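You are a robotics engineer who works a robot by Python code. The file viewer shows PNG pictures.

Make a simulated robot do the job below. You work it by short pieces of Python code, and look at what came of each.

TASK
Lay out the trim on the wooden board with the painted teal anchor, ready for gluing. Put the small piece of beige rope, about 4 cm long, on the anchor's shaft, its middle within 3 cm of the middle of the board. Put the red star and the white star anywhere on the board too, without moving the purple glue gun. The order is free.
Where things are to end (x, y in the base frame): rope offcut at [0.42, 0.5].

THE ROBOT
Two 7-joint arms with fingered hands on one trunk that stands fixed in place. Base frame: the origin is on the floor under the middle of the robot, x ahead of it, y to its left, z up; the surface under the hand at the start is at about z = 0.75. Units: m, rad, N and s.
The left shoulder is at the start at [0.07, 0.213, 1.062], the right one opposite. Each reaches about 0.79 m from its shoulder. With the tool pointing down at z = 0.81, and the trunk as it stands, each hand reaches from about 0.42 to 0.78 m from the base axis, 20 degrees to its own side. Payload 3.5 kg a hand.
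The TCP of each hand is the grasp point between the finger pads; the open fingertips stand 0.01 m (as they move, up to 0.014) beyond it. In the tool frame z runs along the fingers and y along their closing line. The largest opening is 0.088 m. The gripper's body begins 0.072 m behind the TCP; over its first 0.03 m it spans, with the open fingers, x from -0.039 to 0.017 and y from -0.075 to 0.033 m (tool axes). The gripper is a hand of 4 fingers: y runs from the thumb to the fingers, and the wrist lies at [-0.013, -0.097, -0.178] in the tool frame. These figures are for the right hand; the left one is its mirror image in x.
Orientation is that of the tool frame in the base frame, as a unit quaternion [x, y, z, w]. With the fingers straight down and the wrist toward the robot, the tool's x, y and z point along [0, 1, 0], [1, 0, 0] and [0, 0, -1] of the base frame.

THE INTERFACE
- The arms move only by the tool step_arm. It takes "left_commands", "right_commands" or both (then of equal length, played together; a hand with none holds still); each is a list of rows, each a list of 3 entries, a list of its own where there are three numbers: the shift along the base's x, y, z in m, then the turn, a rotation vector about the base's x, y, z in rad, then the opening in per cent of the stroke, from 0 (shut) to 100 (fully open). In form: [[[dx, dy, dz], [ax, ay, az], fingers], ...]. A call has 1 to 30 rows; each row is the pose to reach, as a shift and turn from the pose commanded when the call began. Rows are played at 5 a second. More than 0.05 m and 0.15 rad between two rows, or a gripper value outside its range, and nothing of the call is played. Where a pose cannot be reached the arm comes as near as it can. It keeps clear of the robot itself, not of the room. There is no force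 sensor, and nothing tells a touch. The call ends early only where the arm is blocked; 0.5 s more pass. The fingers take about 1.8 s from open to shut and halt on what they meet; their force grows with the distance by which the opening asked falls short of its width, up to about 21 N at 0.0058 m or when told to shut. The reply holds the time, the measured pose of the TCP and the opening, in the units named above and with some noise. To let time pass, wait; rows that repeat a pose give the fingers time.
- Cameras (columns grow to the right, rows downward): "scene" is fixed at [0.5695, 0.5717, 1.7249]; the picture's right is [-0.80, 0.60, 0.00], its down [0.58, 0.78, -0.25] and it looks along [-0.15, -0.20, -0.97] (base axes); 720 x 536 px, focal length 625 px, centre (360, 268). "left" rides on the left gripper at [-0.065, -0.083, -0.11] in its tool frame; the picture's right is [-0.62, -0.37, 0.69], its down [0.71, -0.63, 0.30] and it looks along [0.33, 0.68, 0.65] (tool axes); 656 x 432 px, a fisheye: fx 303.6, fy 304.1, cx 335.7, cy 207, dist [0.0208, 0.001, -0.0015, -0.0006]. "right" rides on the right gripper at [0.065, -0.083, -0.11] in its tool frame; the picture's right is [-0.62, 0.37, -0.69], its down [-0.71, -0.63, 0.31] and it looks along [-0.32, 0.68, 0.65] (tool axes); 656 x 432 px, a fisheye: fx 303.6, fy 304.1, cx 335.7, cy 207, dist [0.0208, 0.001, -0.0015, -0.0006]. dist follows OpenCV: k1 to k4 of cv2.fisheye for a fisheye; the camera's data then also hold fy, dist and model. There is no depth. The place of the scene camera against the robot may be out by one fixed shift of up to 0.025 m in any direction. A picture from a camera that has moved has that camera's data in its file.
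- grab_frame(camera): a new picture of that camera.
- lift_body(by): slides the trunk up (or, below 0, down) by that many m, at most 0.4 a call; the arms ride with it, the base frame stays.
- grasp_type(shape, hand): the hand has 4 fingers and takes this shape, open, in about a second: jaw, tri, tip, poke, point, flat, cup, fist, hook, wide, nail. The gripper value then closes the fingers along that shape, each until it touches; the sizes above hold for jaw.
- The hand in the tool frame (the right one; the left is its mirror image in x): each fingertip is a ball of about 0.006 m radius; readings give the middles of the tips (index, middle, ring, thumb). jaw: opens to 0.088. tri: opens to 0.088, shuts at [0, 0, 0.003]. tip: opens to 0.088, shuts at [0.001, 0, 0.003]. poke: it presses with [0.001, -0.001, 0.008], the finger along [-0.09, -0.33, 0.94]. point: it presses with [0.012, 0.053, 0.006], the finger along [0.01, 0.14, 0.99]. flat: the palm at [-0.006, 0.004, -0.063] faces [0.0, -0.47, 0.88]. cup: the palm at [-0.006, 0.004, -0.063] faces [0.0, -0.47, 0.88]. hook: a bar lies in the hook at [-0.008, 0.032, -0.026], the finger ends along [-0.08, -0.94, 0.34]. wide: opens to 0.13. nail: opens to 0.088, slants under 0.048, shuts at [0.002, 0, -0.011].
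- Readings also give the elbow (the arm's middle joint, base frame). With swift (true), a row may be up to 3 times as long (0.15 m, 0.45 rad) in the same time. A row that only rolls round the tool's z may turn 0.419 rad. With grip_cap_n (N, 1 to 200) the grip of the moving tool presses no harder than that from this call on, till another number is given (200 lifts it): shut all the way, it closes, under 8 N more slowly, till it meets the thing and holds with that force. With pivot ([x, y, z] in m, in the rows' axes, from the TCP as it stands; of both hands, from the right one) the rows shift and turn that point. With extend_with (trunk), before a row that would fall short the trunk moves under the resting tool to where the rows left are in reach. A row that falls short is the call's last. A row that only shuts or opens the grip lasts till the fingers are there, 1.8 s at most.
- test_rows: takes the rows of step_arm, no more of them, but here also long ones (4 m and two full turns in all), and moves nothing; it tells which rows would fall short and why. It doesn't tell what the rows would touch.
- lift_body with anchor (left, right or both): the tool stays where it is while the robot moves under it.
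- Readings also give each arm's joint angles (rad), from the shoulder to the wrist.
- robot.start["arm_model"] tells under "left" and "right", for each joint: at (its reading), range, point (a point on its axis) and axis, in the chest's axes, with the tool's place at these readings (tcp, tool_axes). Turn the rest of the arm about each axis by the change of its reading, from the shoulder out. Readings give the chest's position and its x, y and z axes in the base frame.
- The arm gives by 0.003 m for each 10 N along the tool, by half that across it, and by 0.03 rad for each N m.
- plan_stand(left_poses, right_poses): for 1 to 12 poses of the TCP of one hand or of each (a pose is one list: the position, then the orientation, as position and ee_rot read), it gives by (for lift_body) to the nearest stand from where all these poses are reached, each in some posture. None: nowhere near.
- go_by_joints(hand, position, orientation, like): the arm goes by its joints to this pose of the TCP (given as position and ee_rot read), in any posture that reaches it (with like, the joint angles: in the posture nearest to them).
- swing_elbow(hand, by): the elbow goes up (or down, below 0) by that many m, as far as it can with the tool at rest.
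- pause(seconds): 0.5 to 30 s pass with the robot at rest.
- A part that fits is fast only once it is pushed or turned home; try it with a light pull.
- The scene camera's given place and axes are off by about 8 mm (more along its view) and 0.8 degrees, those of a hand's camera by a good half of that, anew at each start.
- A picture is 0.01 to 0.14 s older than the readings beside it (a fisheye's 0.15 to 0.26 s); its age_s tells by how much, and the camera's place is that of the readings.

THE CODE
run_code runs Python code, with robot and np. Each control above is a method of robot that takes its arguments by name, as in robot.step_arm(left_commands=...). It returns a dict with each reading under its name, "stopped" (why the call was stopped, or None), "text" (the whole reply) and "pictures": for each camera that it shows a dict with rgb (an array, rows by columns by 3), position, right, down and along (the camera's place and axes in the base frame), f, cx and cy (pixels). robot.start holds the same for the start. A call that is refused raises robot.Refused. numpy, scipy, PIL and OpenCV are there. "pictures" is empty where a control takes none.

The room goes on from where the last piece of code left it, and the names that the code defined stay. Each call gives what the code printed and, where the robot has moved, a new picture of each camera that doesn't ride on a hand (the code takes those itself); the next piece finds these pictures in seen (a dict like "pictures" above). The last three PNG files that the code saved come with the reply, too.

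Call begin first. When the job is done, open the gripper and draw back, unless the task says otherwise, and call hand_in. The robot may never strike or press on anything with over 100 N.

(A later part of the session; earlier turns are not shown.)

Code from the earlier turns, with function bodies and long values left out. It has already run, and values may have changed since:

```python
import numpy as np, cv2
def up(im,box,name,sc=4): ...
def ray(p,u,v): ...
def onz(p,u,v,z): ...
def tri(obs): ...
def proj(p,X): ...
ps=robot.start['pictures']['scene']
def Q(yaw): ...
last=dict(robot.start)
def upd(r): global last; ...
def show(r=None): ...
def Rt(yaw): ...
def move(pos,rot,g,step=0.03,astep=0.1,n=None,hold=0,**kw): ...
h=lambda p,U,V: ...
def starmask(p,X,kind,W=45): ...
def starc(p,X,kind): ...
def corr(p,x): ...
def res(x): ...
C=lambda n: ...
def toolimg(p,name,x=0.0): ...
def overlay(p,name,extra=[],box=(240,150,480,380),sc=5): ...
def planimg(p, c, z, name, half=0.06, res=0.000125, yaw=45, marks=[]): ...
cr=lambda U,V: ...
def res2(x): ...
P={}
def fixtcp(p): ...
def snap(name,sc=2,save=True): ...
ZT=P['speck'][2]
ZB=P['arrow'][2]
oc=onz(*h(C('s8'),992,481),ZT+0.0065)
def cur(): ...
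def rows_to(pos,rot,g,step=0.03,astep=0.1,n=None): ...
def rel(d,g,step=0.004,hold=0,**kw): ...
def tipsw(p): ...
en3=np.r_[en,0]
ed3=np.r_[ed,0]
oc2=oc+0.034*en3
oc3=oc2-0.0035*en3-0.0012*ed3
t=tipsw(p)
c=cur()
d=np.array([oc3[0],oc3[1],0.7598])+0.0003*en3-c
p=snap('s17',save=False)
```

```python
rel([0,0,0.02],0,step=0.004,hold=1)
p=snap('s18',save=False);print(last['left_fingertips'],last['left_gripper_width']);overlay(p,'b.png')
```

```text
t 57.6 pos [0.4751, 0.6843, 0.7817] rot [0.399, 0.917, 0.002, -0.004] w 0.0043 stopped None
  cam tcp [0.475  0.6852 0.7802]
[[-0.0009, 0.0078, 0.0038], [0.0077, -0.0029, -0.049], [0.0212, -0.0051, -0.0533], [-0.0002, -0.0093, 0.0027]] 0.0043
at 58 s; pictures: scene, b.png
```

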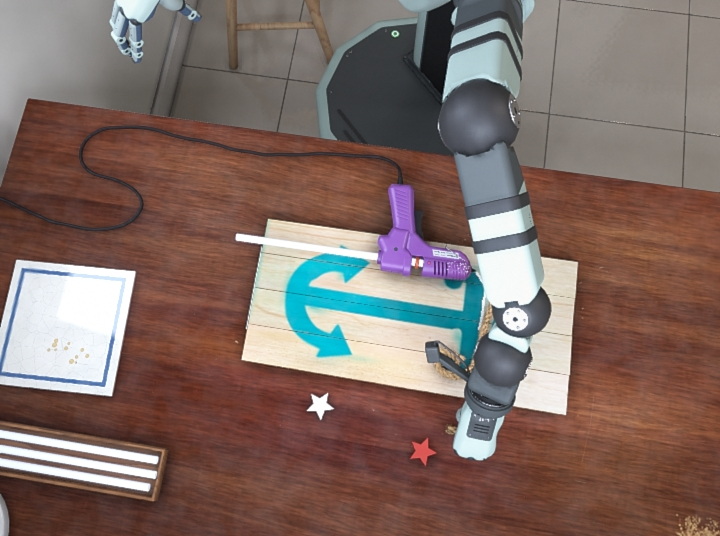

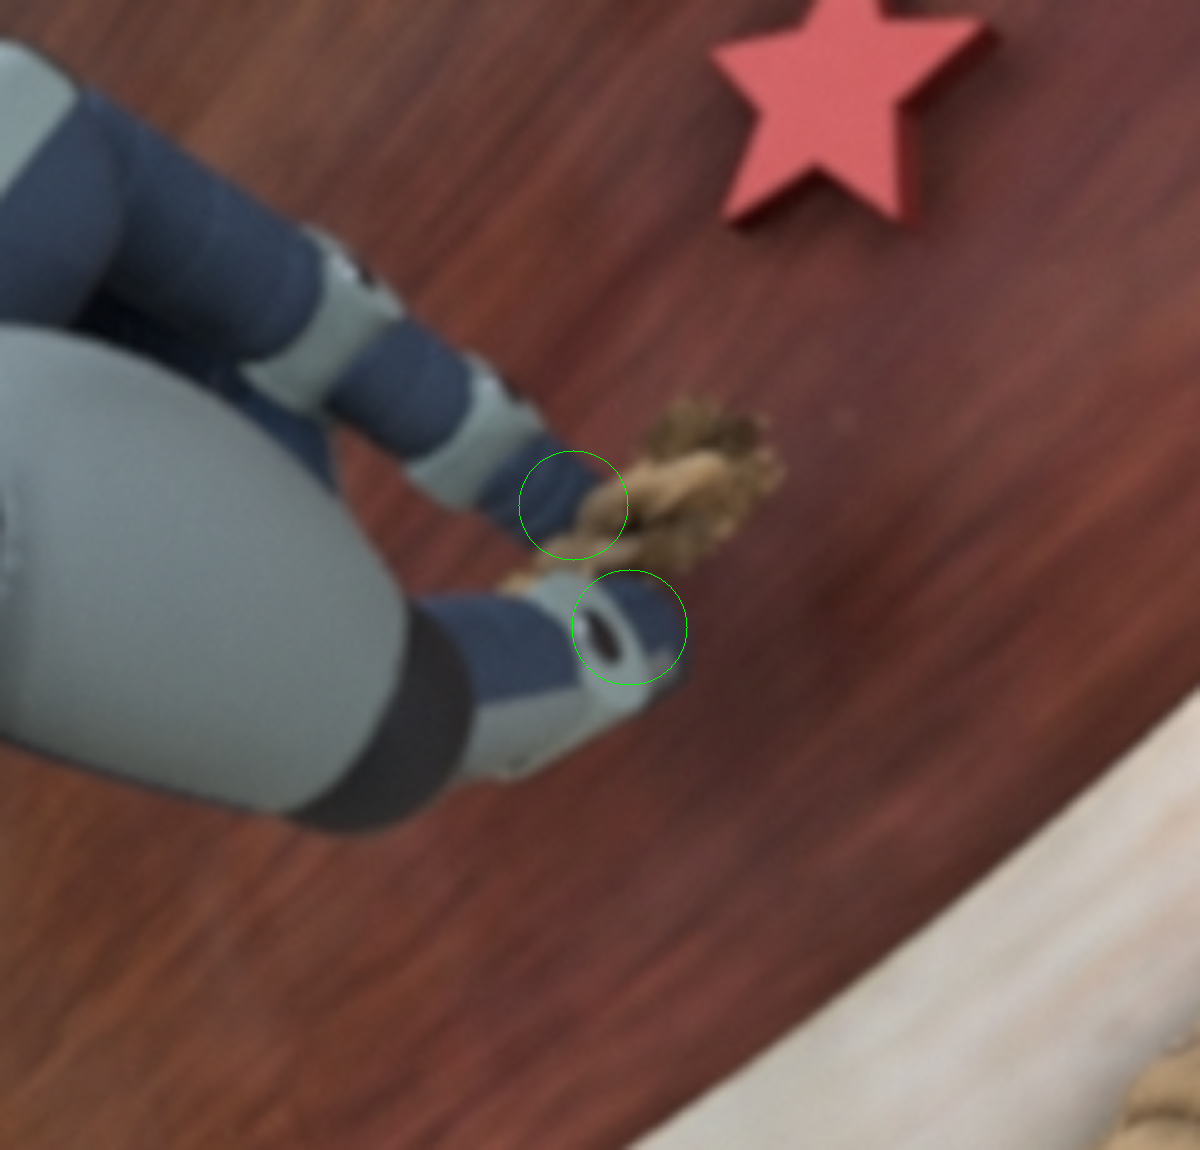

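```python
rel([0,0,0.045],0,step=0.008)
planimg(C('s0'),[0.42,0.5],ZB,'a.png',half=0.12,res=0.00025,yaw=44.1)
planimg(C('s2'),[0.42,0.5],ZB,'b.png',half=0.12,res=0.00025,yaw=44.1)
# scene camera -> board plane, corrected by landmarks
src=np.array([onz(ps,u,v,ZB)[:2] for u,v in ((566.3,414.2),(241.8,359.5),(351.8,353.8),(430,337.7))])
dst=np.array([P['c3'][:2],P['c4'][:2],P['arrow'][:2],P['dot'][:2]])
Mx,_=cv2.estimateAffinePartial2D(src,dst,method=cv2.LMEDS);print(Mx)
sc2b=lambda u,v,z=ZB:Mx@np.r_[onz(ps,u,v,z)[:2],1]
cs=np.array([sc2b(u,v) for u,v in ((267.8,218.8),(577.8,261.5),(566.3,414.2),(241.8,359.5))]);print(cs,cs.mean(0))
print('shaft mid',sc2b(409,311.5),'gun near',sc2b(409,275,ZB+0.018),sc2b(435,277,ZB+0.018))
```

```text
t 59.8 pos [0.4756, 0.6854, 0.8256] rot [0.399, 0.917, 0.002, -0.004] w 0.0043 stopped None
  cam tcp [0.4768 0.6848 0.826 ]
[[ 1.00747661 -0.00581861  0.02467061]
 [ 0.00581861  1.00747661  0.01196031]]
[[0.51933567 0.23689952]
 [0.16261183 0.5893446 ]
 [0.33370453 0.75740576]
 [0.67942354 0.40083359]] [0.42376889 0.49612087]
shaft mid [0.42812146 0.4937303 ] gun near [0.39619845 0.44995496] [0.36567367 0.47646415]
at 60 s; pictures: scene, a.png, b.png
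```

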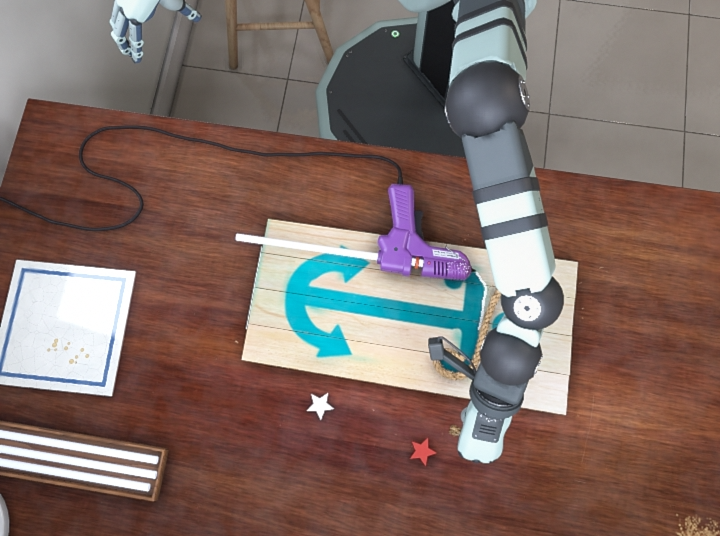

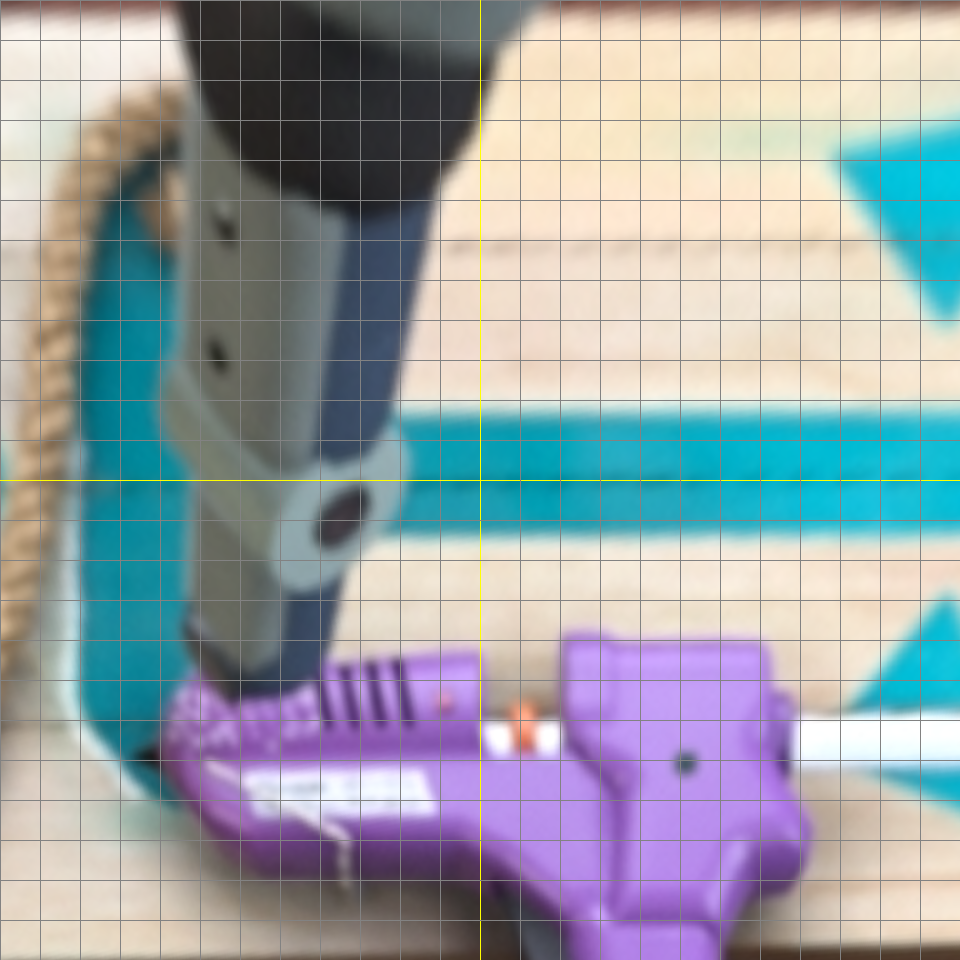

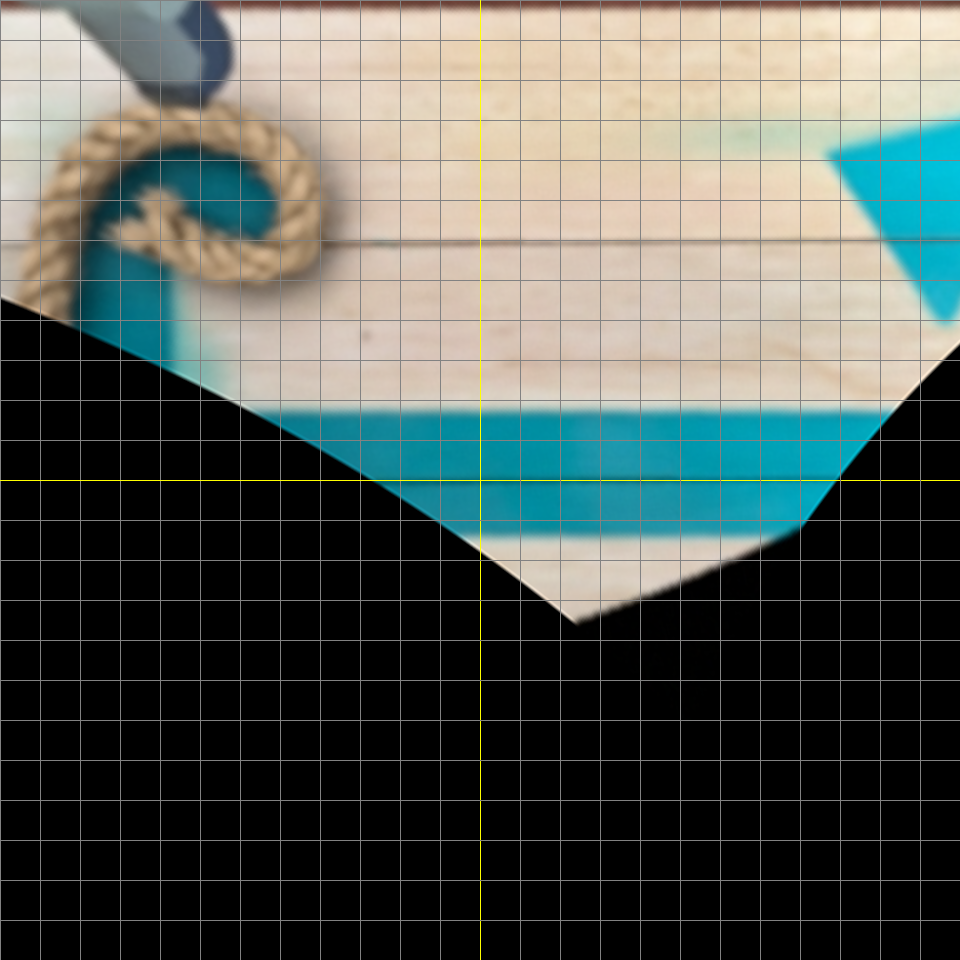

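```python
tg=np.array([0.4225,0.4995])
rows=rows_to([tg[0],tg[1],0.826],Rt(44),0,step=0.015)
print(robot.test_rows(left_commands=rows)['text'])
move([tg[0],tg[1],0.826],Rt(44),0,step=0.015,hold=1)
move([tg[0],tg[1],0.80],Rt(44),0,step=0.006,hold=1)
p=snap('s19');print(p['tcp'],last['left_fingertips'])
```

```text
every row is in reach
left fingertips at the last pose, as now bent (base frame): [[0.427, 0.504, 0.821], [0.413, 0.502, 0.873], [0.402, 0.511, 0.878], [0.413, 0.492, 0.822]]
t 62.8 pos [0.4204, 0.4999, 0.8253] rot [0.392, 0.92, 0.002, -0.001] w 0.0043 stopped None
t 64.2 pos [0.4226, 0.5005, 0.7985] rot [0.391, 0.92, -0.002, 0.003] w 0.0043 stopped None
[0.42288191 0.49853569 0.79773128] [[-0.0009, 0.0078, 0.0038], [0.0077, -0.0029, -0.049], [0.0212, -0.0051, -0.0533], [-0.0002, -0.0093, 0.0027]]
at 65 s; pictures: scene, s19.png
```

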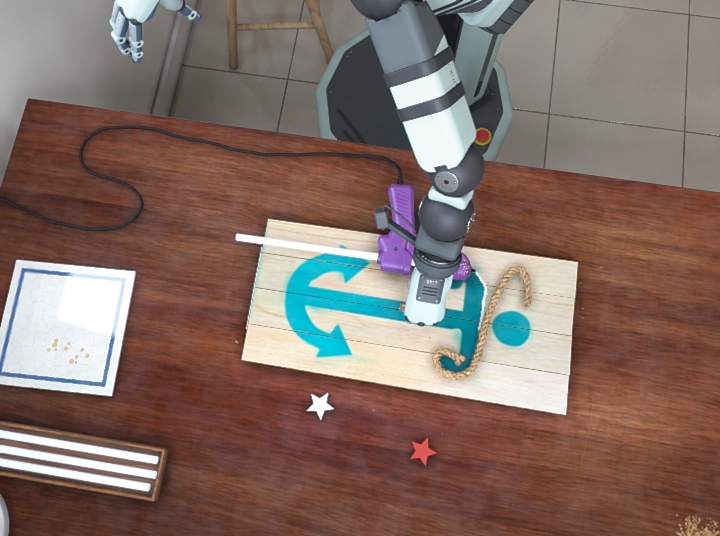

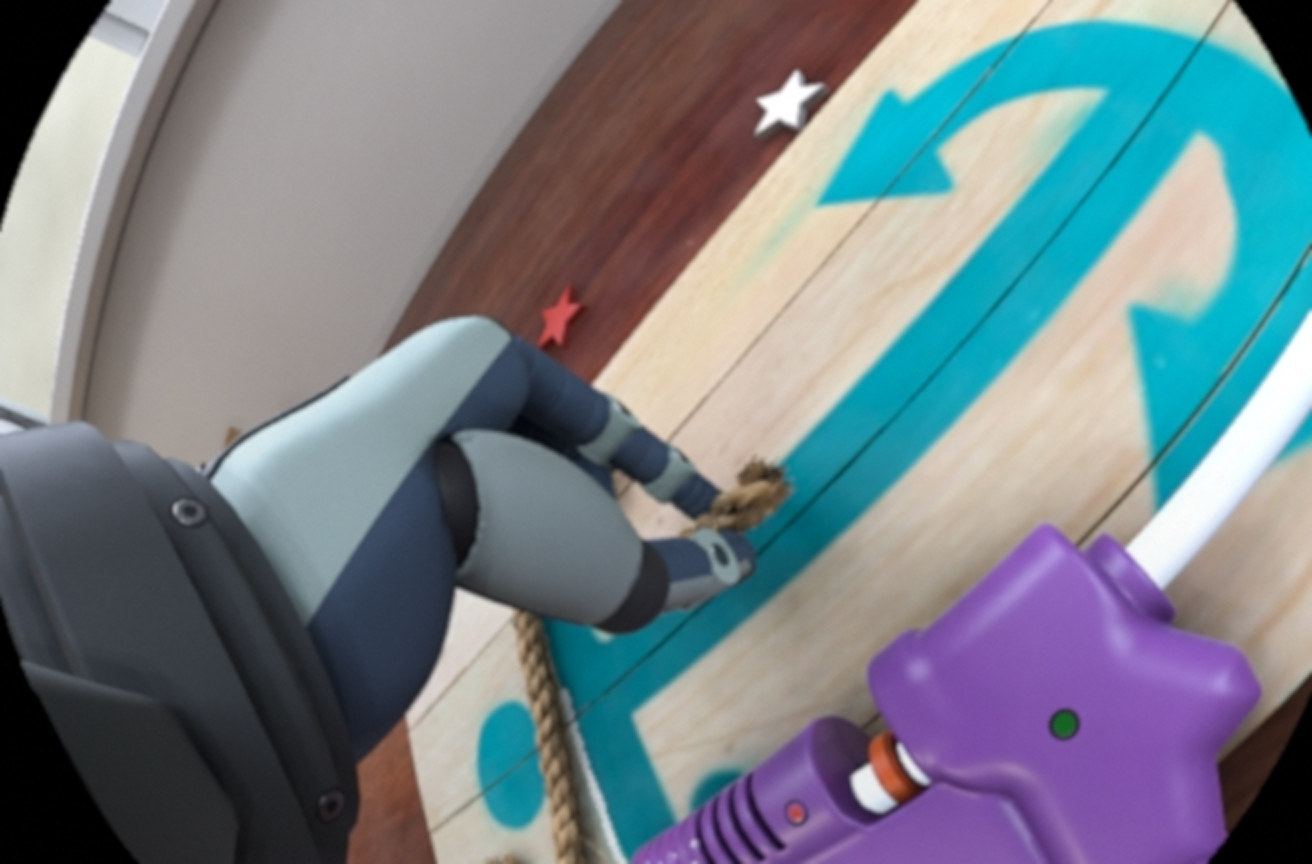

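```python
c=cur();rel(np.array([tg[0]+0.0005,tg[1]+0.0005,0.7818])-c,0,step=0.002,hold=2)
p=snap('s20',save=False);print(p['tcp'],last['left_fingertips']);overlay(p,'a.png')
```

```text
t 66.8 pos [0.4219, 0.5005, 0.7836] rot [0.391, 0.92, -0.002, 0.003] w 0.0043 stopped None
  cam tcp [0.4219 0.5007 0.7826]
[0.42198191 0.50083569 0.78243128] [[-0.0009, 0.0078, 0.0038], [0.0077, -0.0029, -0.049], [0.0212, -0.0051, -0.0533], [-0.0002, -0.0093, 0.0027]]
at 67 s; pictures: scene, a.png
```

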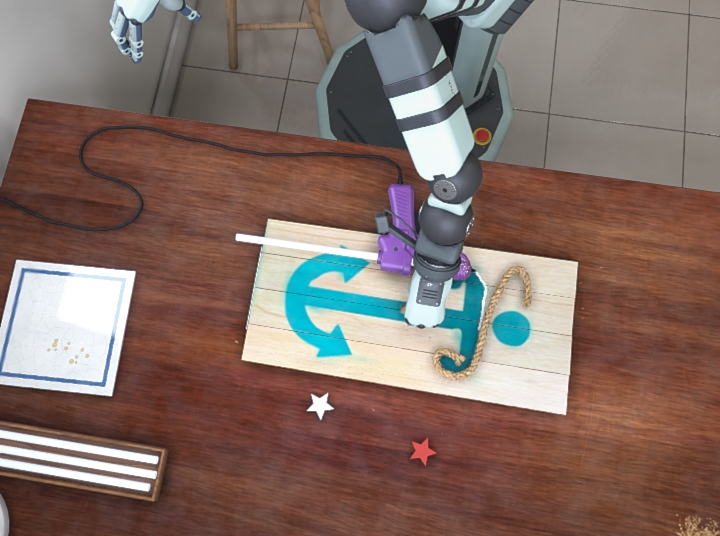

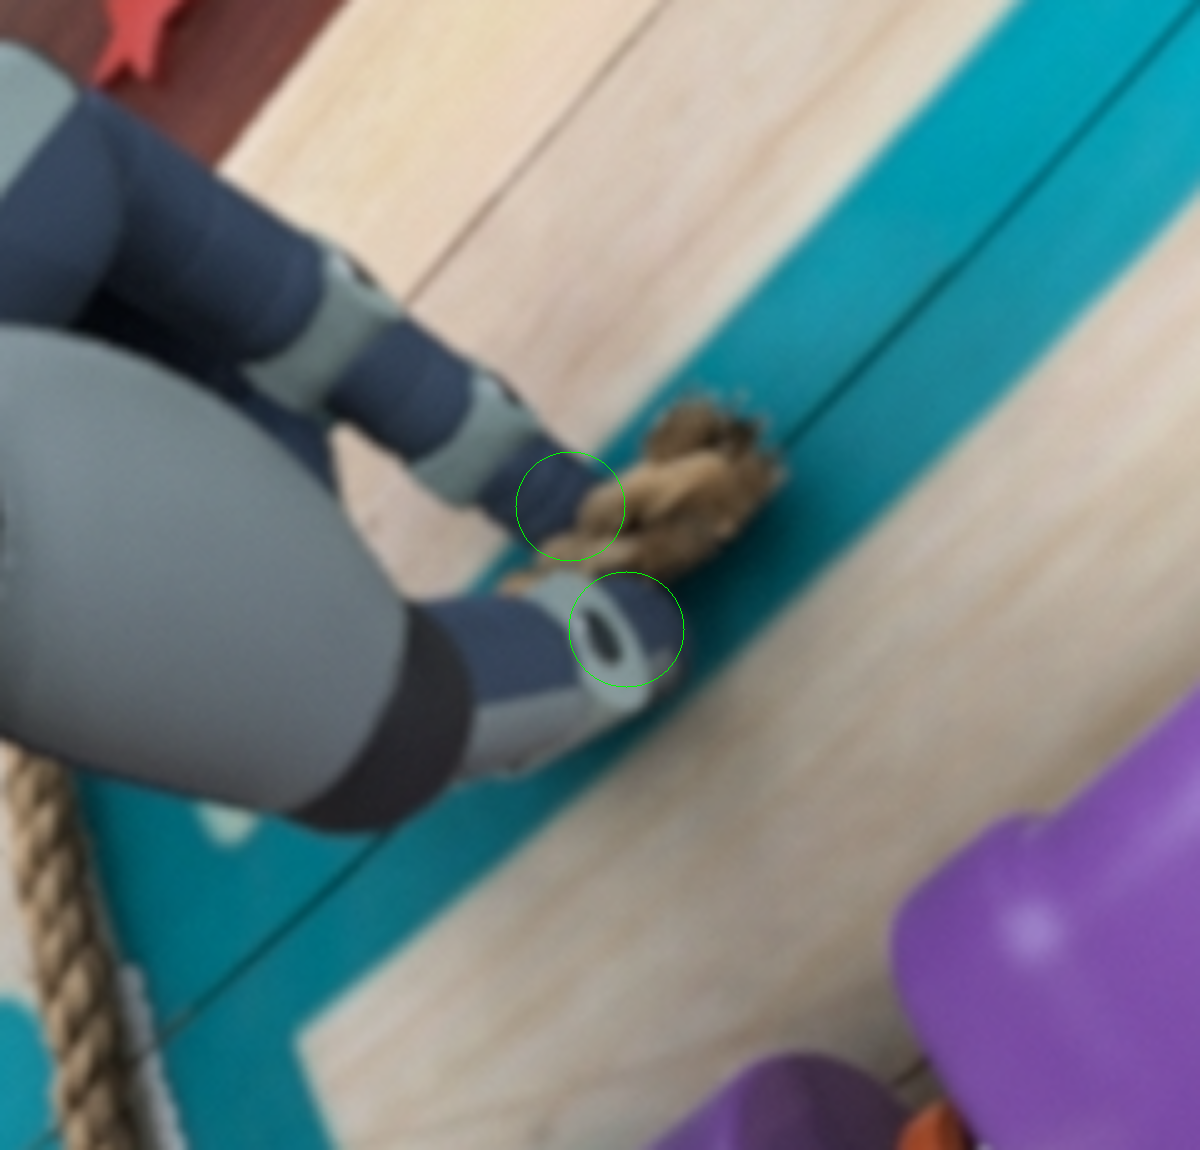

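```python
rel([0,0,-0.0012],0,step=0.002,hold=1)
upd(robot.step_arm(left_commands=[[[0,0,0],[0,0,0],g] for g in (6,10,14,18,22,26,26)]));show()
p=snap('s21',save=False);print(p['tcp'],last['left_fingertips']);overlay(p,'a.png')
rel([0,0,0.024],26,step=0.004)
rel([0,0,0.03],26,step=0.01)
p=snap('s22')
```

```text
t 67.8 pos [0.4208, 0.4997, 0.7813] rot [0.391, 0.92, -0.002, 0.003] w 0.0043 stopped None
  cam tcp [0.4212 0.5013 0.7825]
t 70.7 pos [0.4208, 0.4997, 0.7813] rot [0.391, 0.92, -0.001, 0.003] w 0.0204 stopped None
[0.42126774 0.50153918 0.78283431] [[0.0004, 0.0172, 0.0048], [0.0069, -0.0026, -0.0402], [0.0215, -0.0065, -0.047], [0.0002, -0.0191, 0.0031]]
t 72.8 pos [0.4229, 0.5008, 0.8055] rot [0.391, 0.92, -0.002, 0.003] w 0.0204 stopped None
  cam tcp [0.4227 0.5002 0.8061]
t 73.8 pos [0.4211, 0.5005, 0.8353] rot [0.391, 0.92, -0.001, 0.003] w 0.0204 stopped None
  cam tcp [0.4223 0.5002 0.8349]
at 74 s; pictures: scene, a.png, s22.png
```

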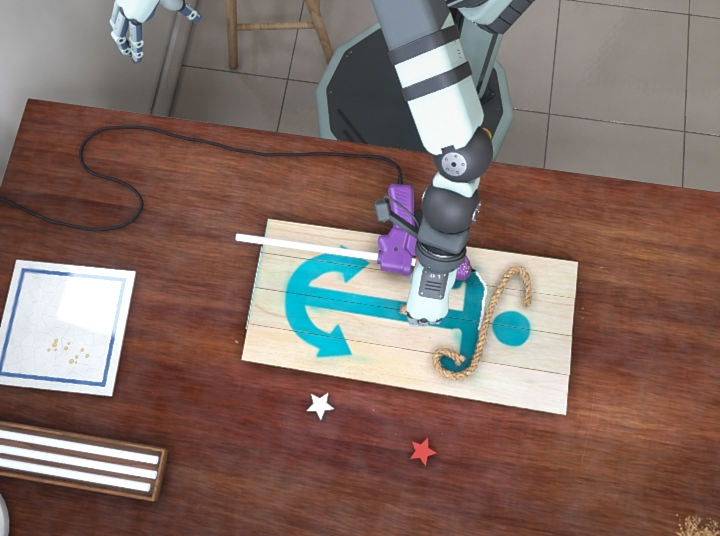

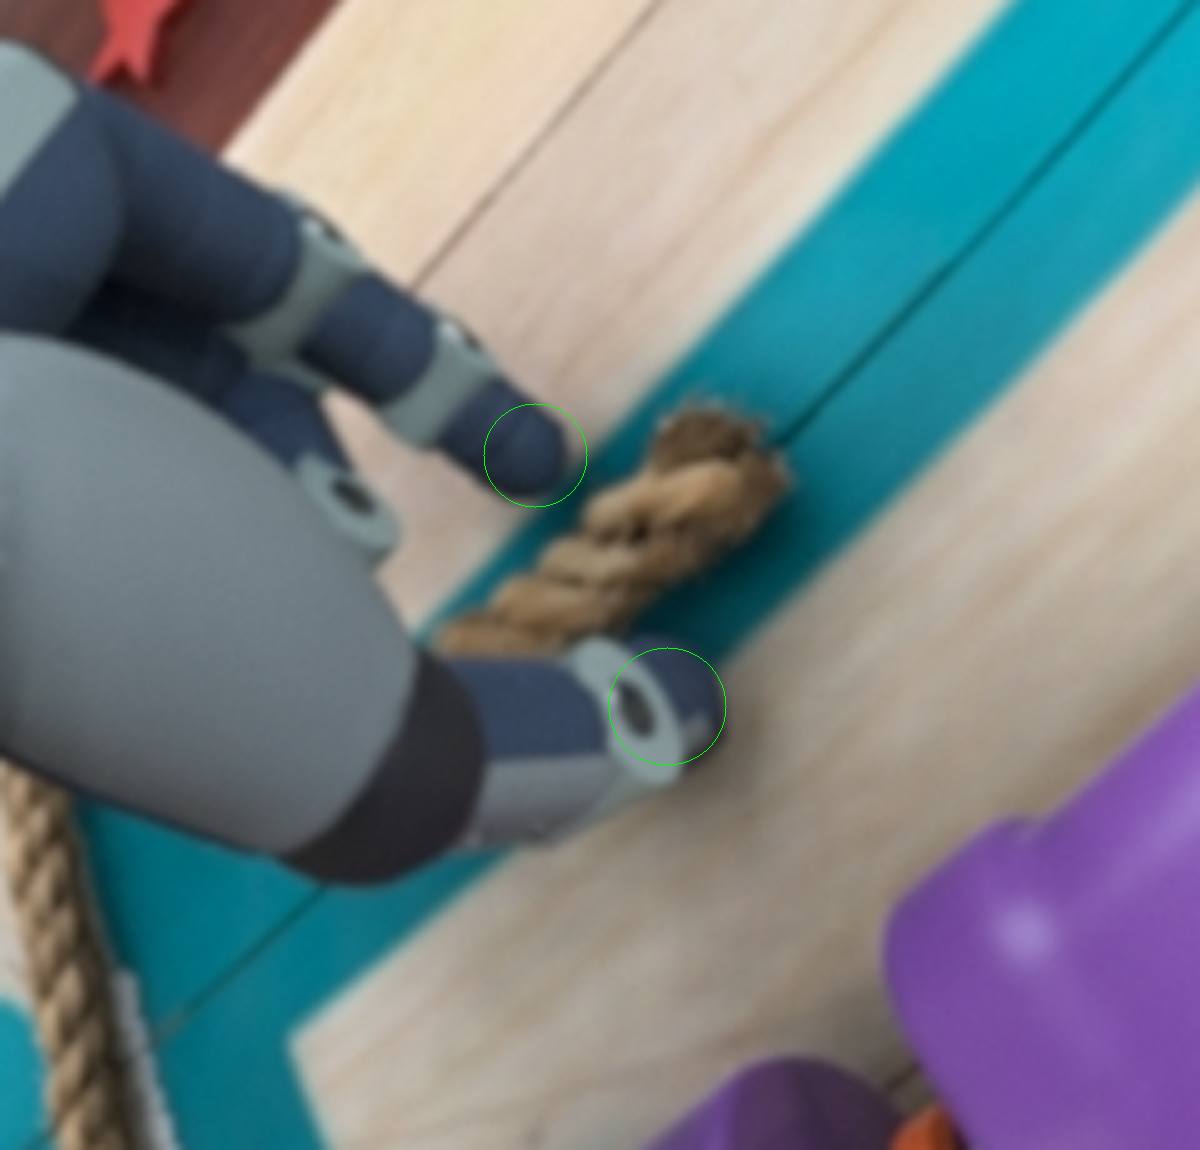

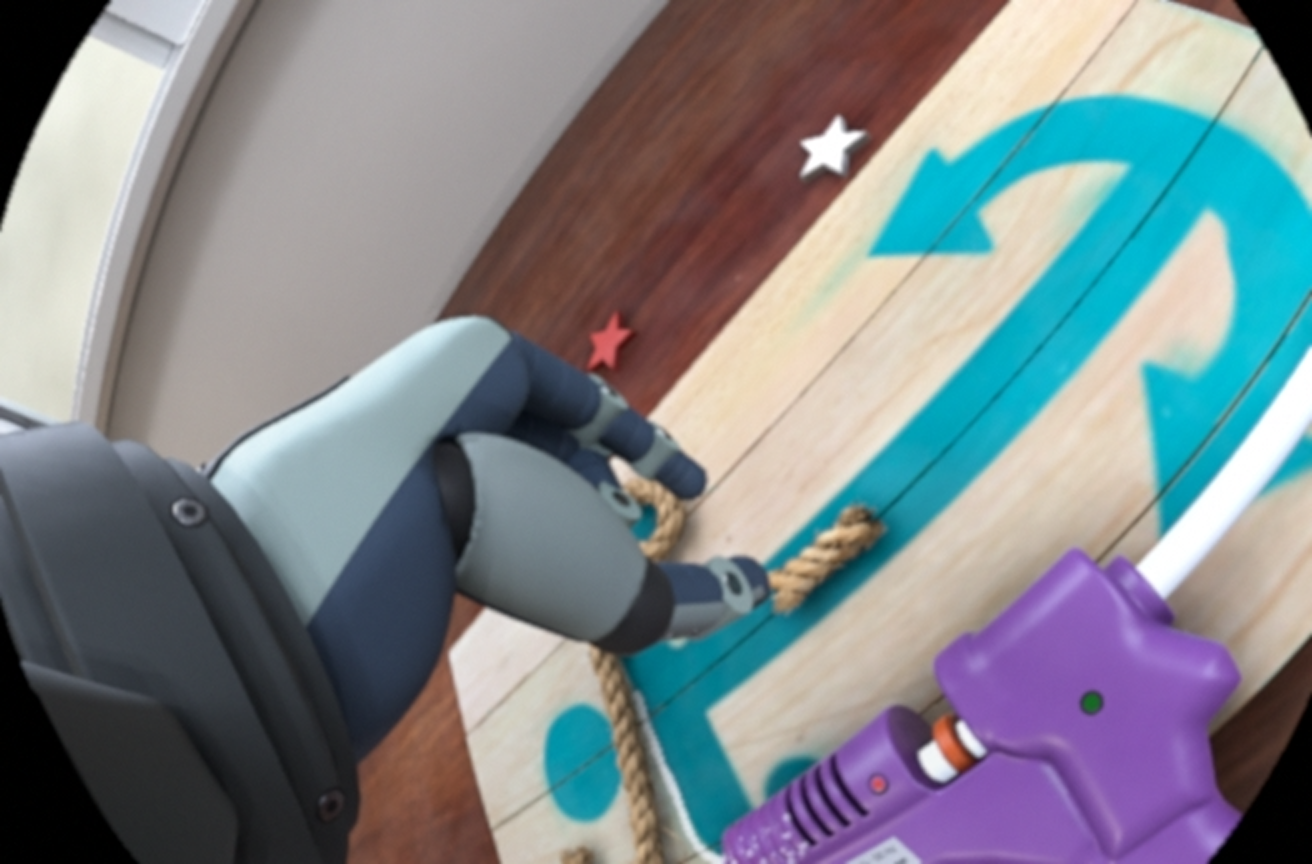

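```python
print('offcut',onz(*h(C('s22'),826,560),ZB+0.0065))
rows=rows_to([0.535,0.668,0.82],Rt(47.3),38,step=0.02)
print(robot.test_rows(left_commands=rows)['text'])
move([0.535,0.668,0.82],Rt(47.3),38,step=0.02,hold=1)
p=snap('s23');ZS=0.7558
c,a,A,rm=starc(p,P['red'],'red');print(c,a,A,rm,last['left_fingertips'])
def pinch(c,yaw,side): # side=-1: bisector at yaw-90
    b=np.radians(yaw+90*side);return np.array([c[0]+0.0052*np.cos(b),c[1]+0.0052*np.sin(b),0])
yaw=a-18;g=pinch(c,yaw,-1);u=np.array([np.cos(np.radians(yaw)),np.sin(np.radians(yaw)),0]);print(yaw,g)
planimg(p,c,ZS,'a.png',half=0.04,res=0.0001,yaw=yaw,marks=[g+0.016*u,g-0.016*u])
print(robot.test_rows(left_commands=rows_to([g[0],g[1],0.758],Rt(yaw),38))['text'])
```

```text
offcut [0.42088319 0.49720369 0.77771384]
every row is in reach
left fingertips at the last pose, as now bent (base frame): [[0.547, 0.682, 0.817], [0.527, 0.671, 0.862], [0.515, 0.678, 0.869], [0.522, 0.655, 0.819]]
t 77.1 pos [0.5353, 0.6688, 0.8228] rot [0.365, 0.931, -0.002, 0.0] w 0.0289 stopped None
[0.53886727 0.67463218 0.75582527] 65.46391681138223 0.00058233103 0.019336746009562266 [[0.0003, 0.0232, 0.0025], [0.0069, -0.0026, -0.0402], [0.0215, -0.0065, -0.047], [0.0, -0.0227, 0.0028]]
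47.463916811382234 [0.54269889 0.6711167  0.        ]
every row is in reach
left fingertips at the last pose, as now bent (base frame): [[0.555, 0.687, 0.754], [0.533, 0.673, 0.798], [0.52, 0.68, 0.805], [0.524, 0.653, 0.755]]
at 78 s; pictures: scene, s23.png, a.png
```

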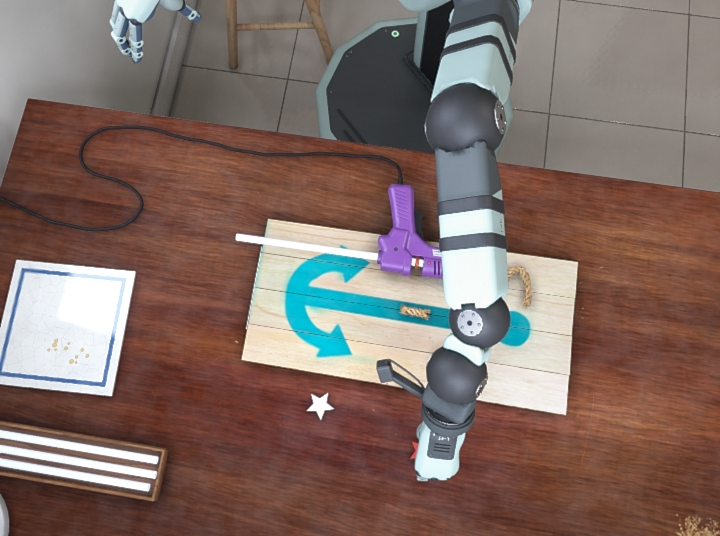

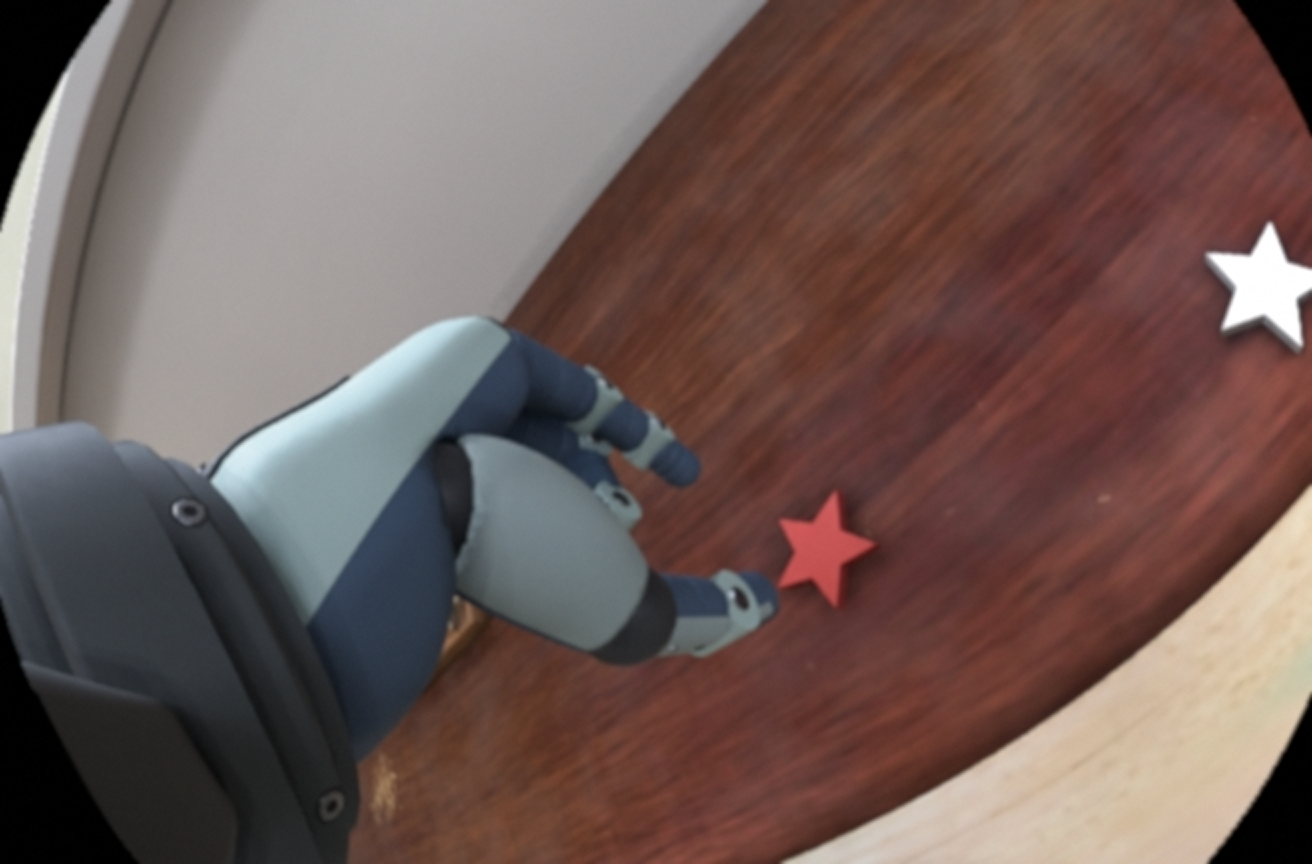

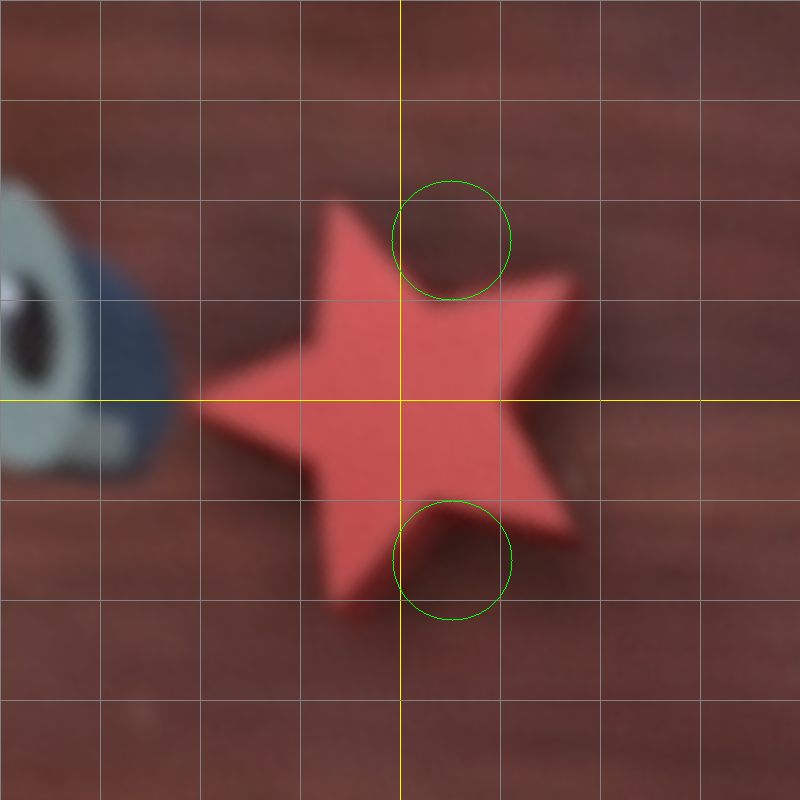

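```python
move([g[0],g[1],0.775],Rt(yaw),38,step=0.008,hold=1)
c0=cur();print(c0)
rel(np.array([g[0],g[1],0.7585])-c0,38,step=0.002,hold=2)
p=snap('s24',save=False);t=tipsw(p);print(last['left_fingertips'],t[[0,3]]);overlay(p,'a.png')
planimg(p,c,ZS,'b.png',half=0.04,res=0.0001,yaw=yaw,marks=[t[0],t[3]])
```

```text
t 79.3 pos [0.5401, 0.6706, 0.774] rot [0.36, 0.933, 0.0, 0.001] w 0.0289 stopped None
[0.53980292 0.67066961 0.7742387 ]
t 82.0 pos [0.5425, 0.6705, 0.7602] rot [0.36, 0.933, 0.0, 0.001] w 0.0342 stopped None
  cam tcp [0.5436 0.6712 0.7606]
[[-0.0009, 0.0229, 0.0027], [0.0069, -0.0026, -0.0402], [0.0215, -0.0065, -0.047], [0.0012, -0.0222, 0.0022]] [[0.55965661 0.68772799 0.75785687]
 [0.52780631 0.65572779 0.75832048]]
at 83 s; pictures: scene, a.png, b.png
```

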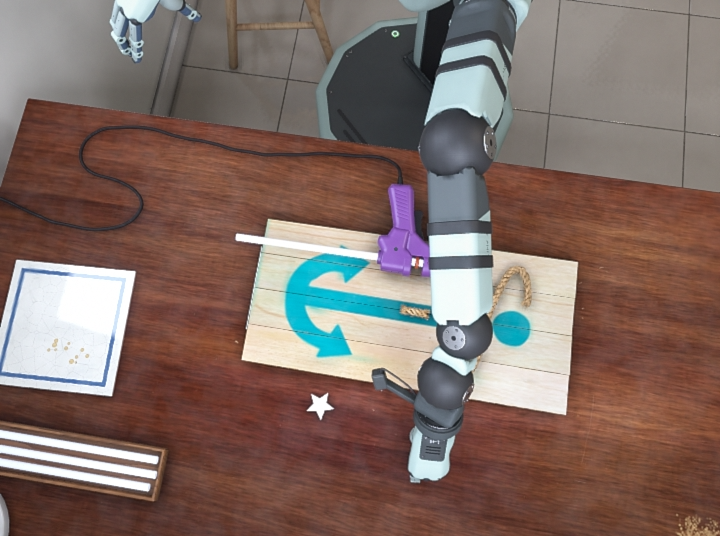

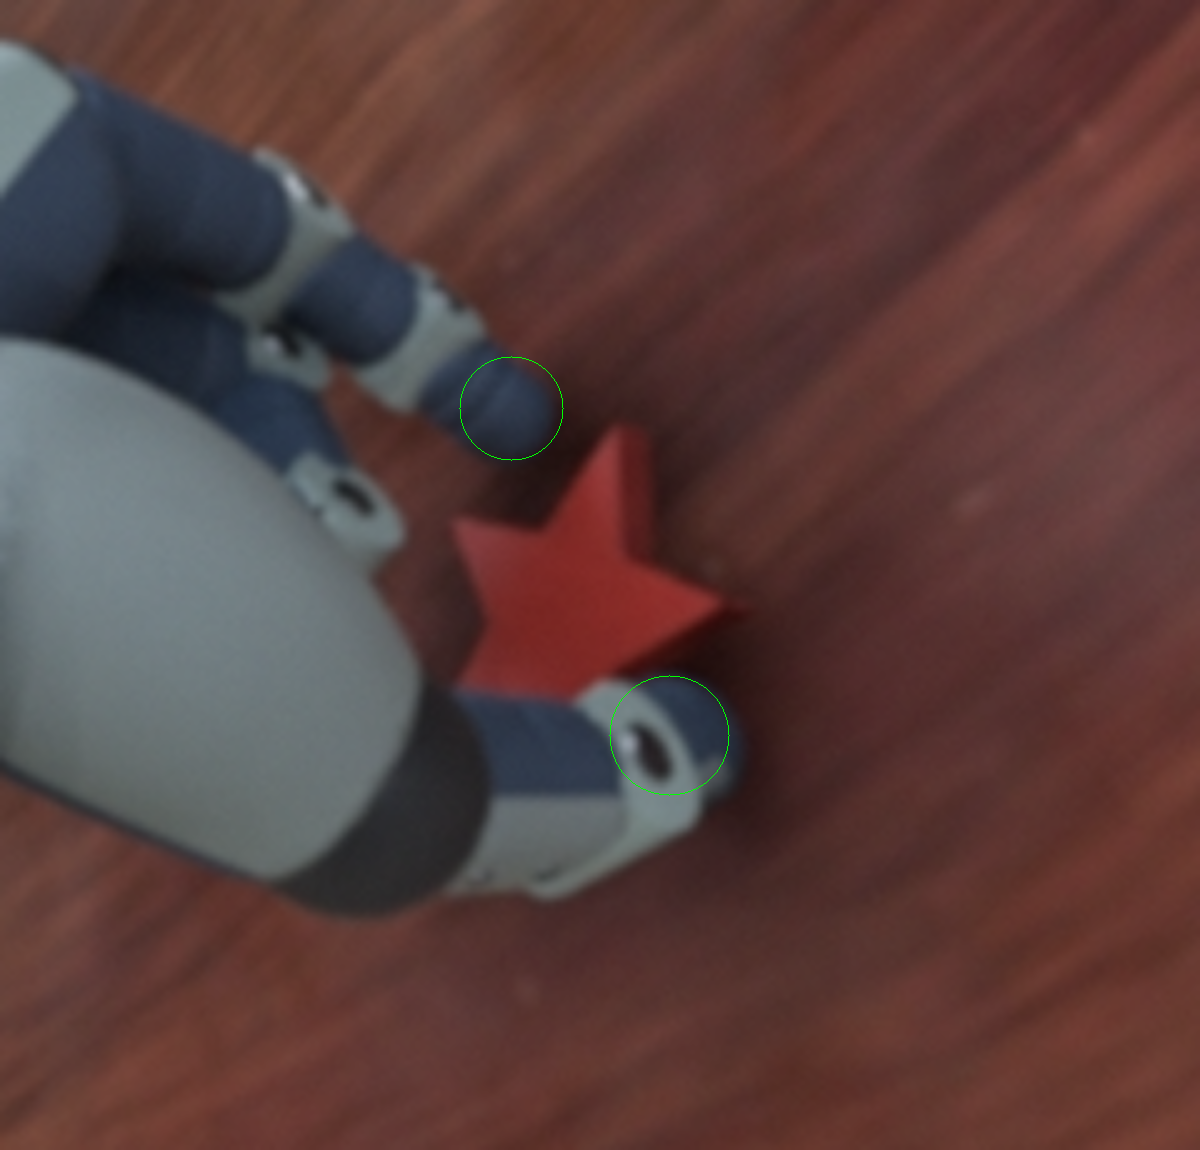

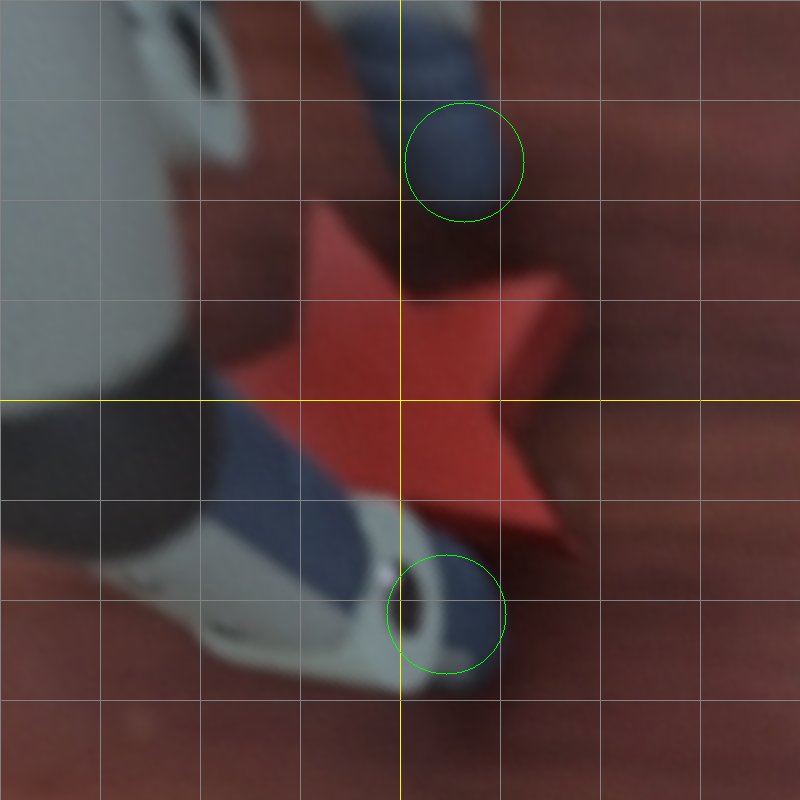

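```python
upd(robot.step_arm(left_commands=[[[0,0,0],[0,0,0],0]]*4,grip_cap_n=5));show()
p=snap('s25',save=False);print(last['left_fingertips'],last['left_gripper_width'],p['tcp']);overlay(p,'a.png')
rel([0,0,0.016],0,step=0.004,hold=1)
p=snap('s26',save=False);print(last['left_fingertips'],last['left_gripper_width']);overlay(p,'b.png')
```

```text
t 83.8 pos [0.5436, 0.671, 0.7606] rot [0.36, 0.933, 0.001, 0.002] w 0.0139 stopped None
[[-0.0002, 0.0137, 0.0037], [0.0068, -0.0028, -0.0447], [0.0211, -0.0055, -0.0499], [-0.0011, -0.0147, 0.0027]] 0.0165 [0.54458712 0.67069567 0.75887971]
t 86.4 pos [0.5415, 0.6708, 0.7751] rot [0.361, 0.933, -0.001, 0.001] w 0.0079 stopped None
  cam tcp [0.5437 0.6701 0.7754]
[[-0.001, 0.0073, 0.0039], [0.0066, -0.0029, -0.0443], [0.0212, -0.0053, -0.0509], [0.0004, -0.0101, 0.0019]] 0.0079
at 87 s; pictures: scene, a.png, b.png
```

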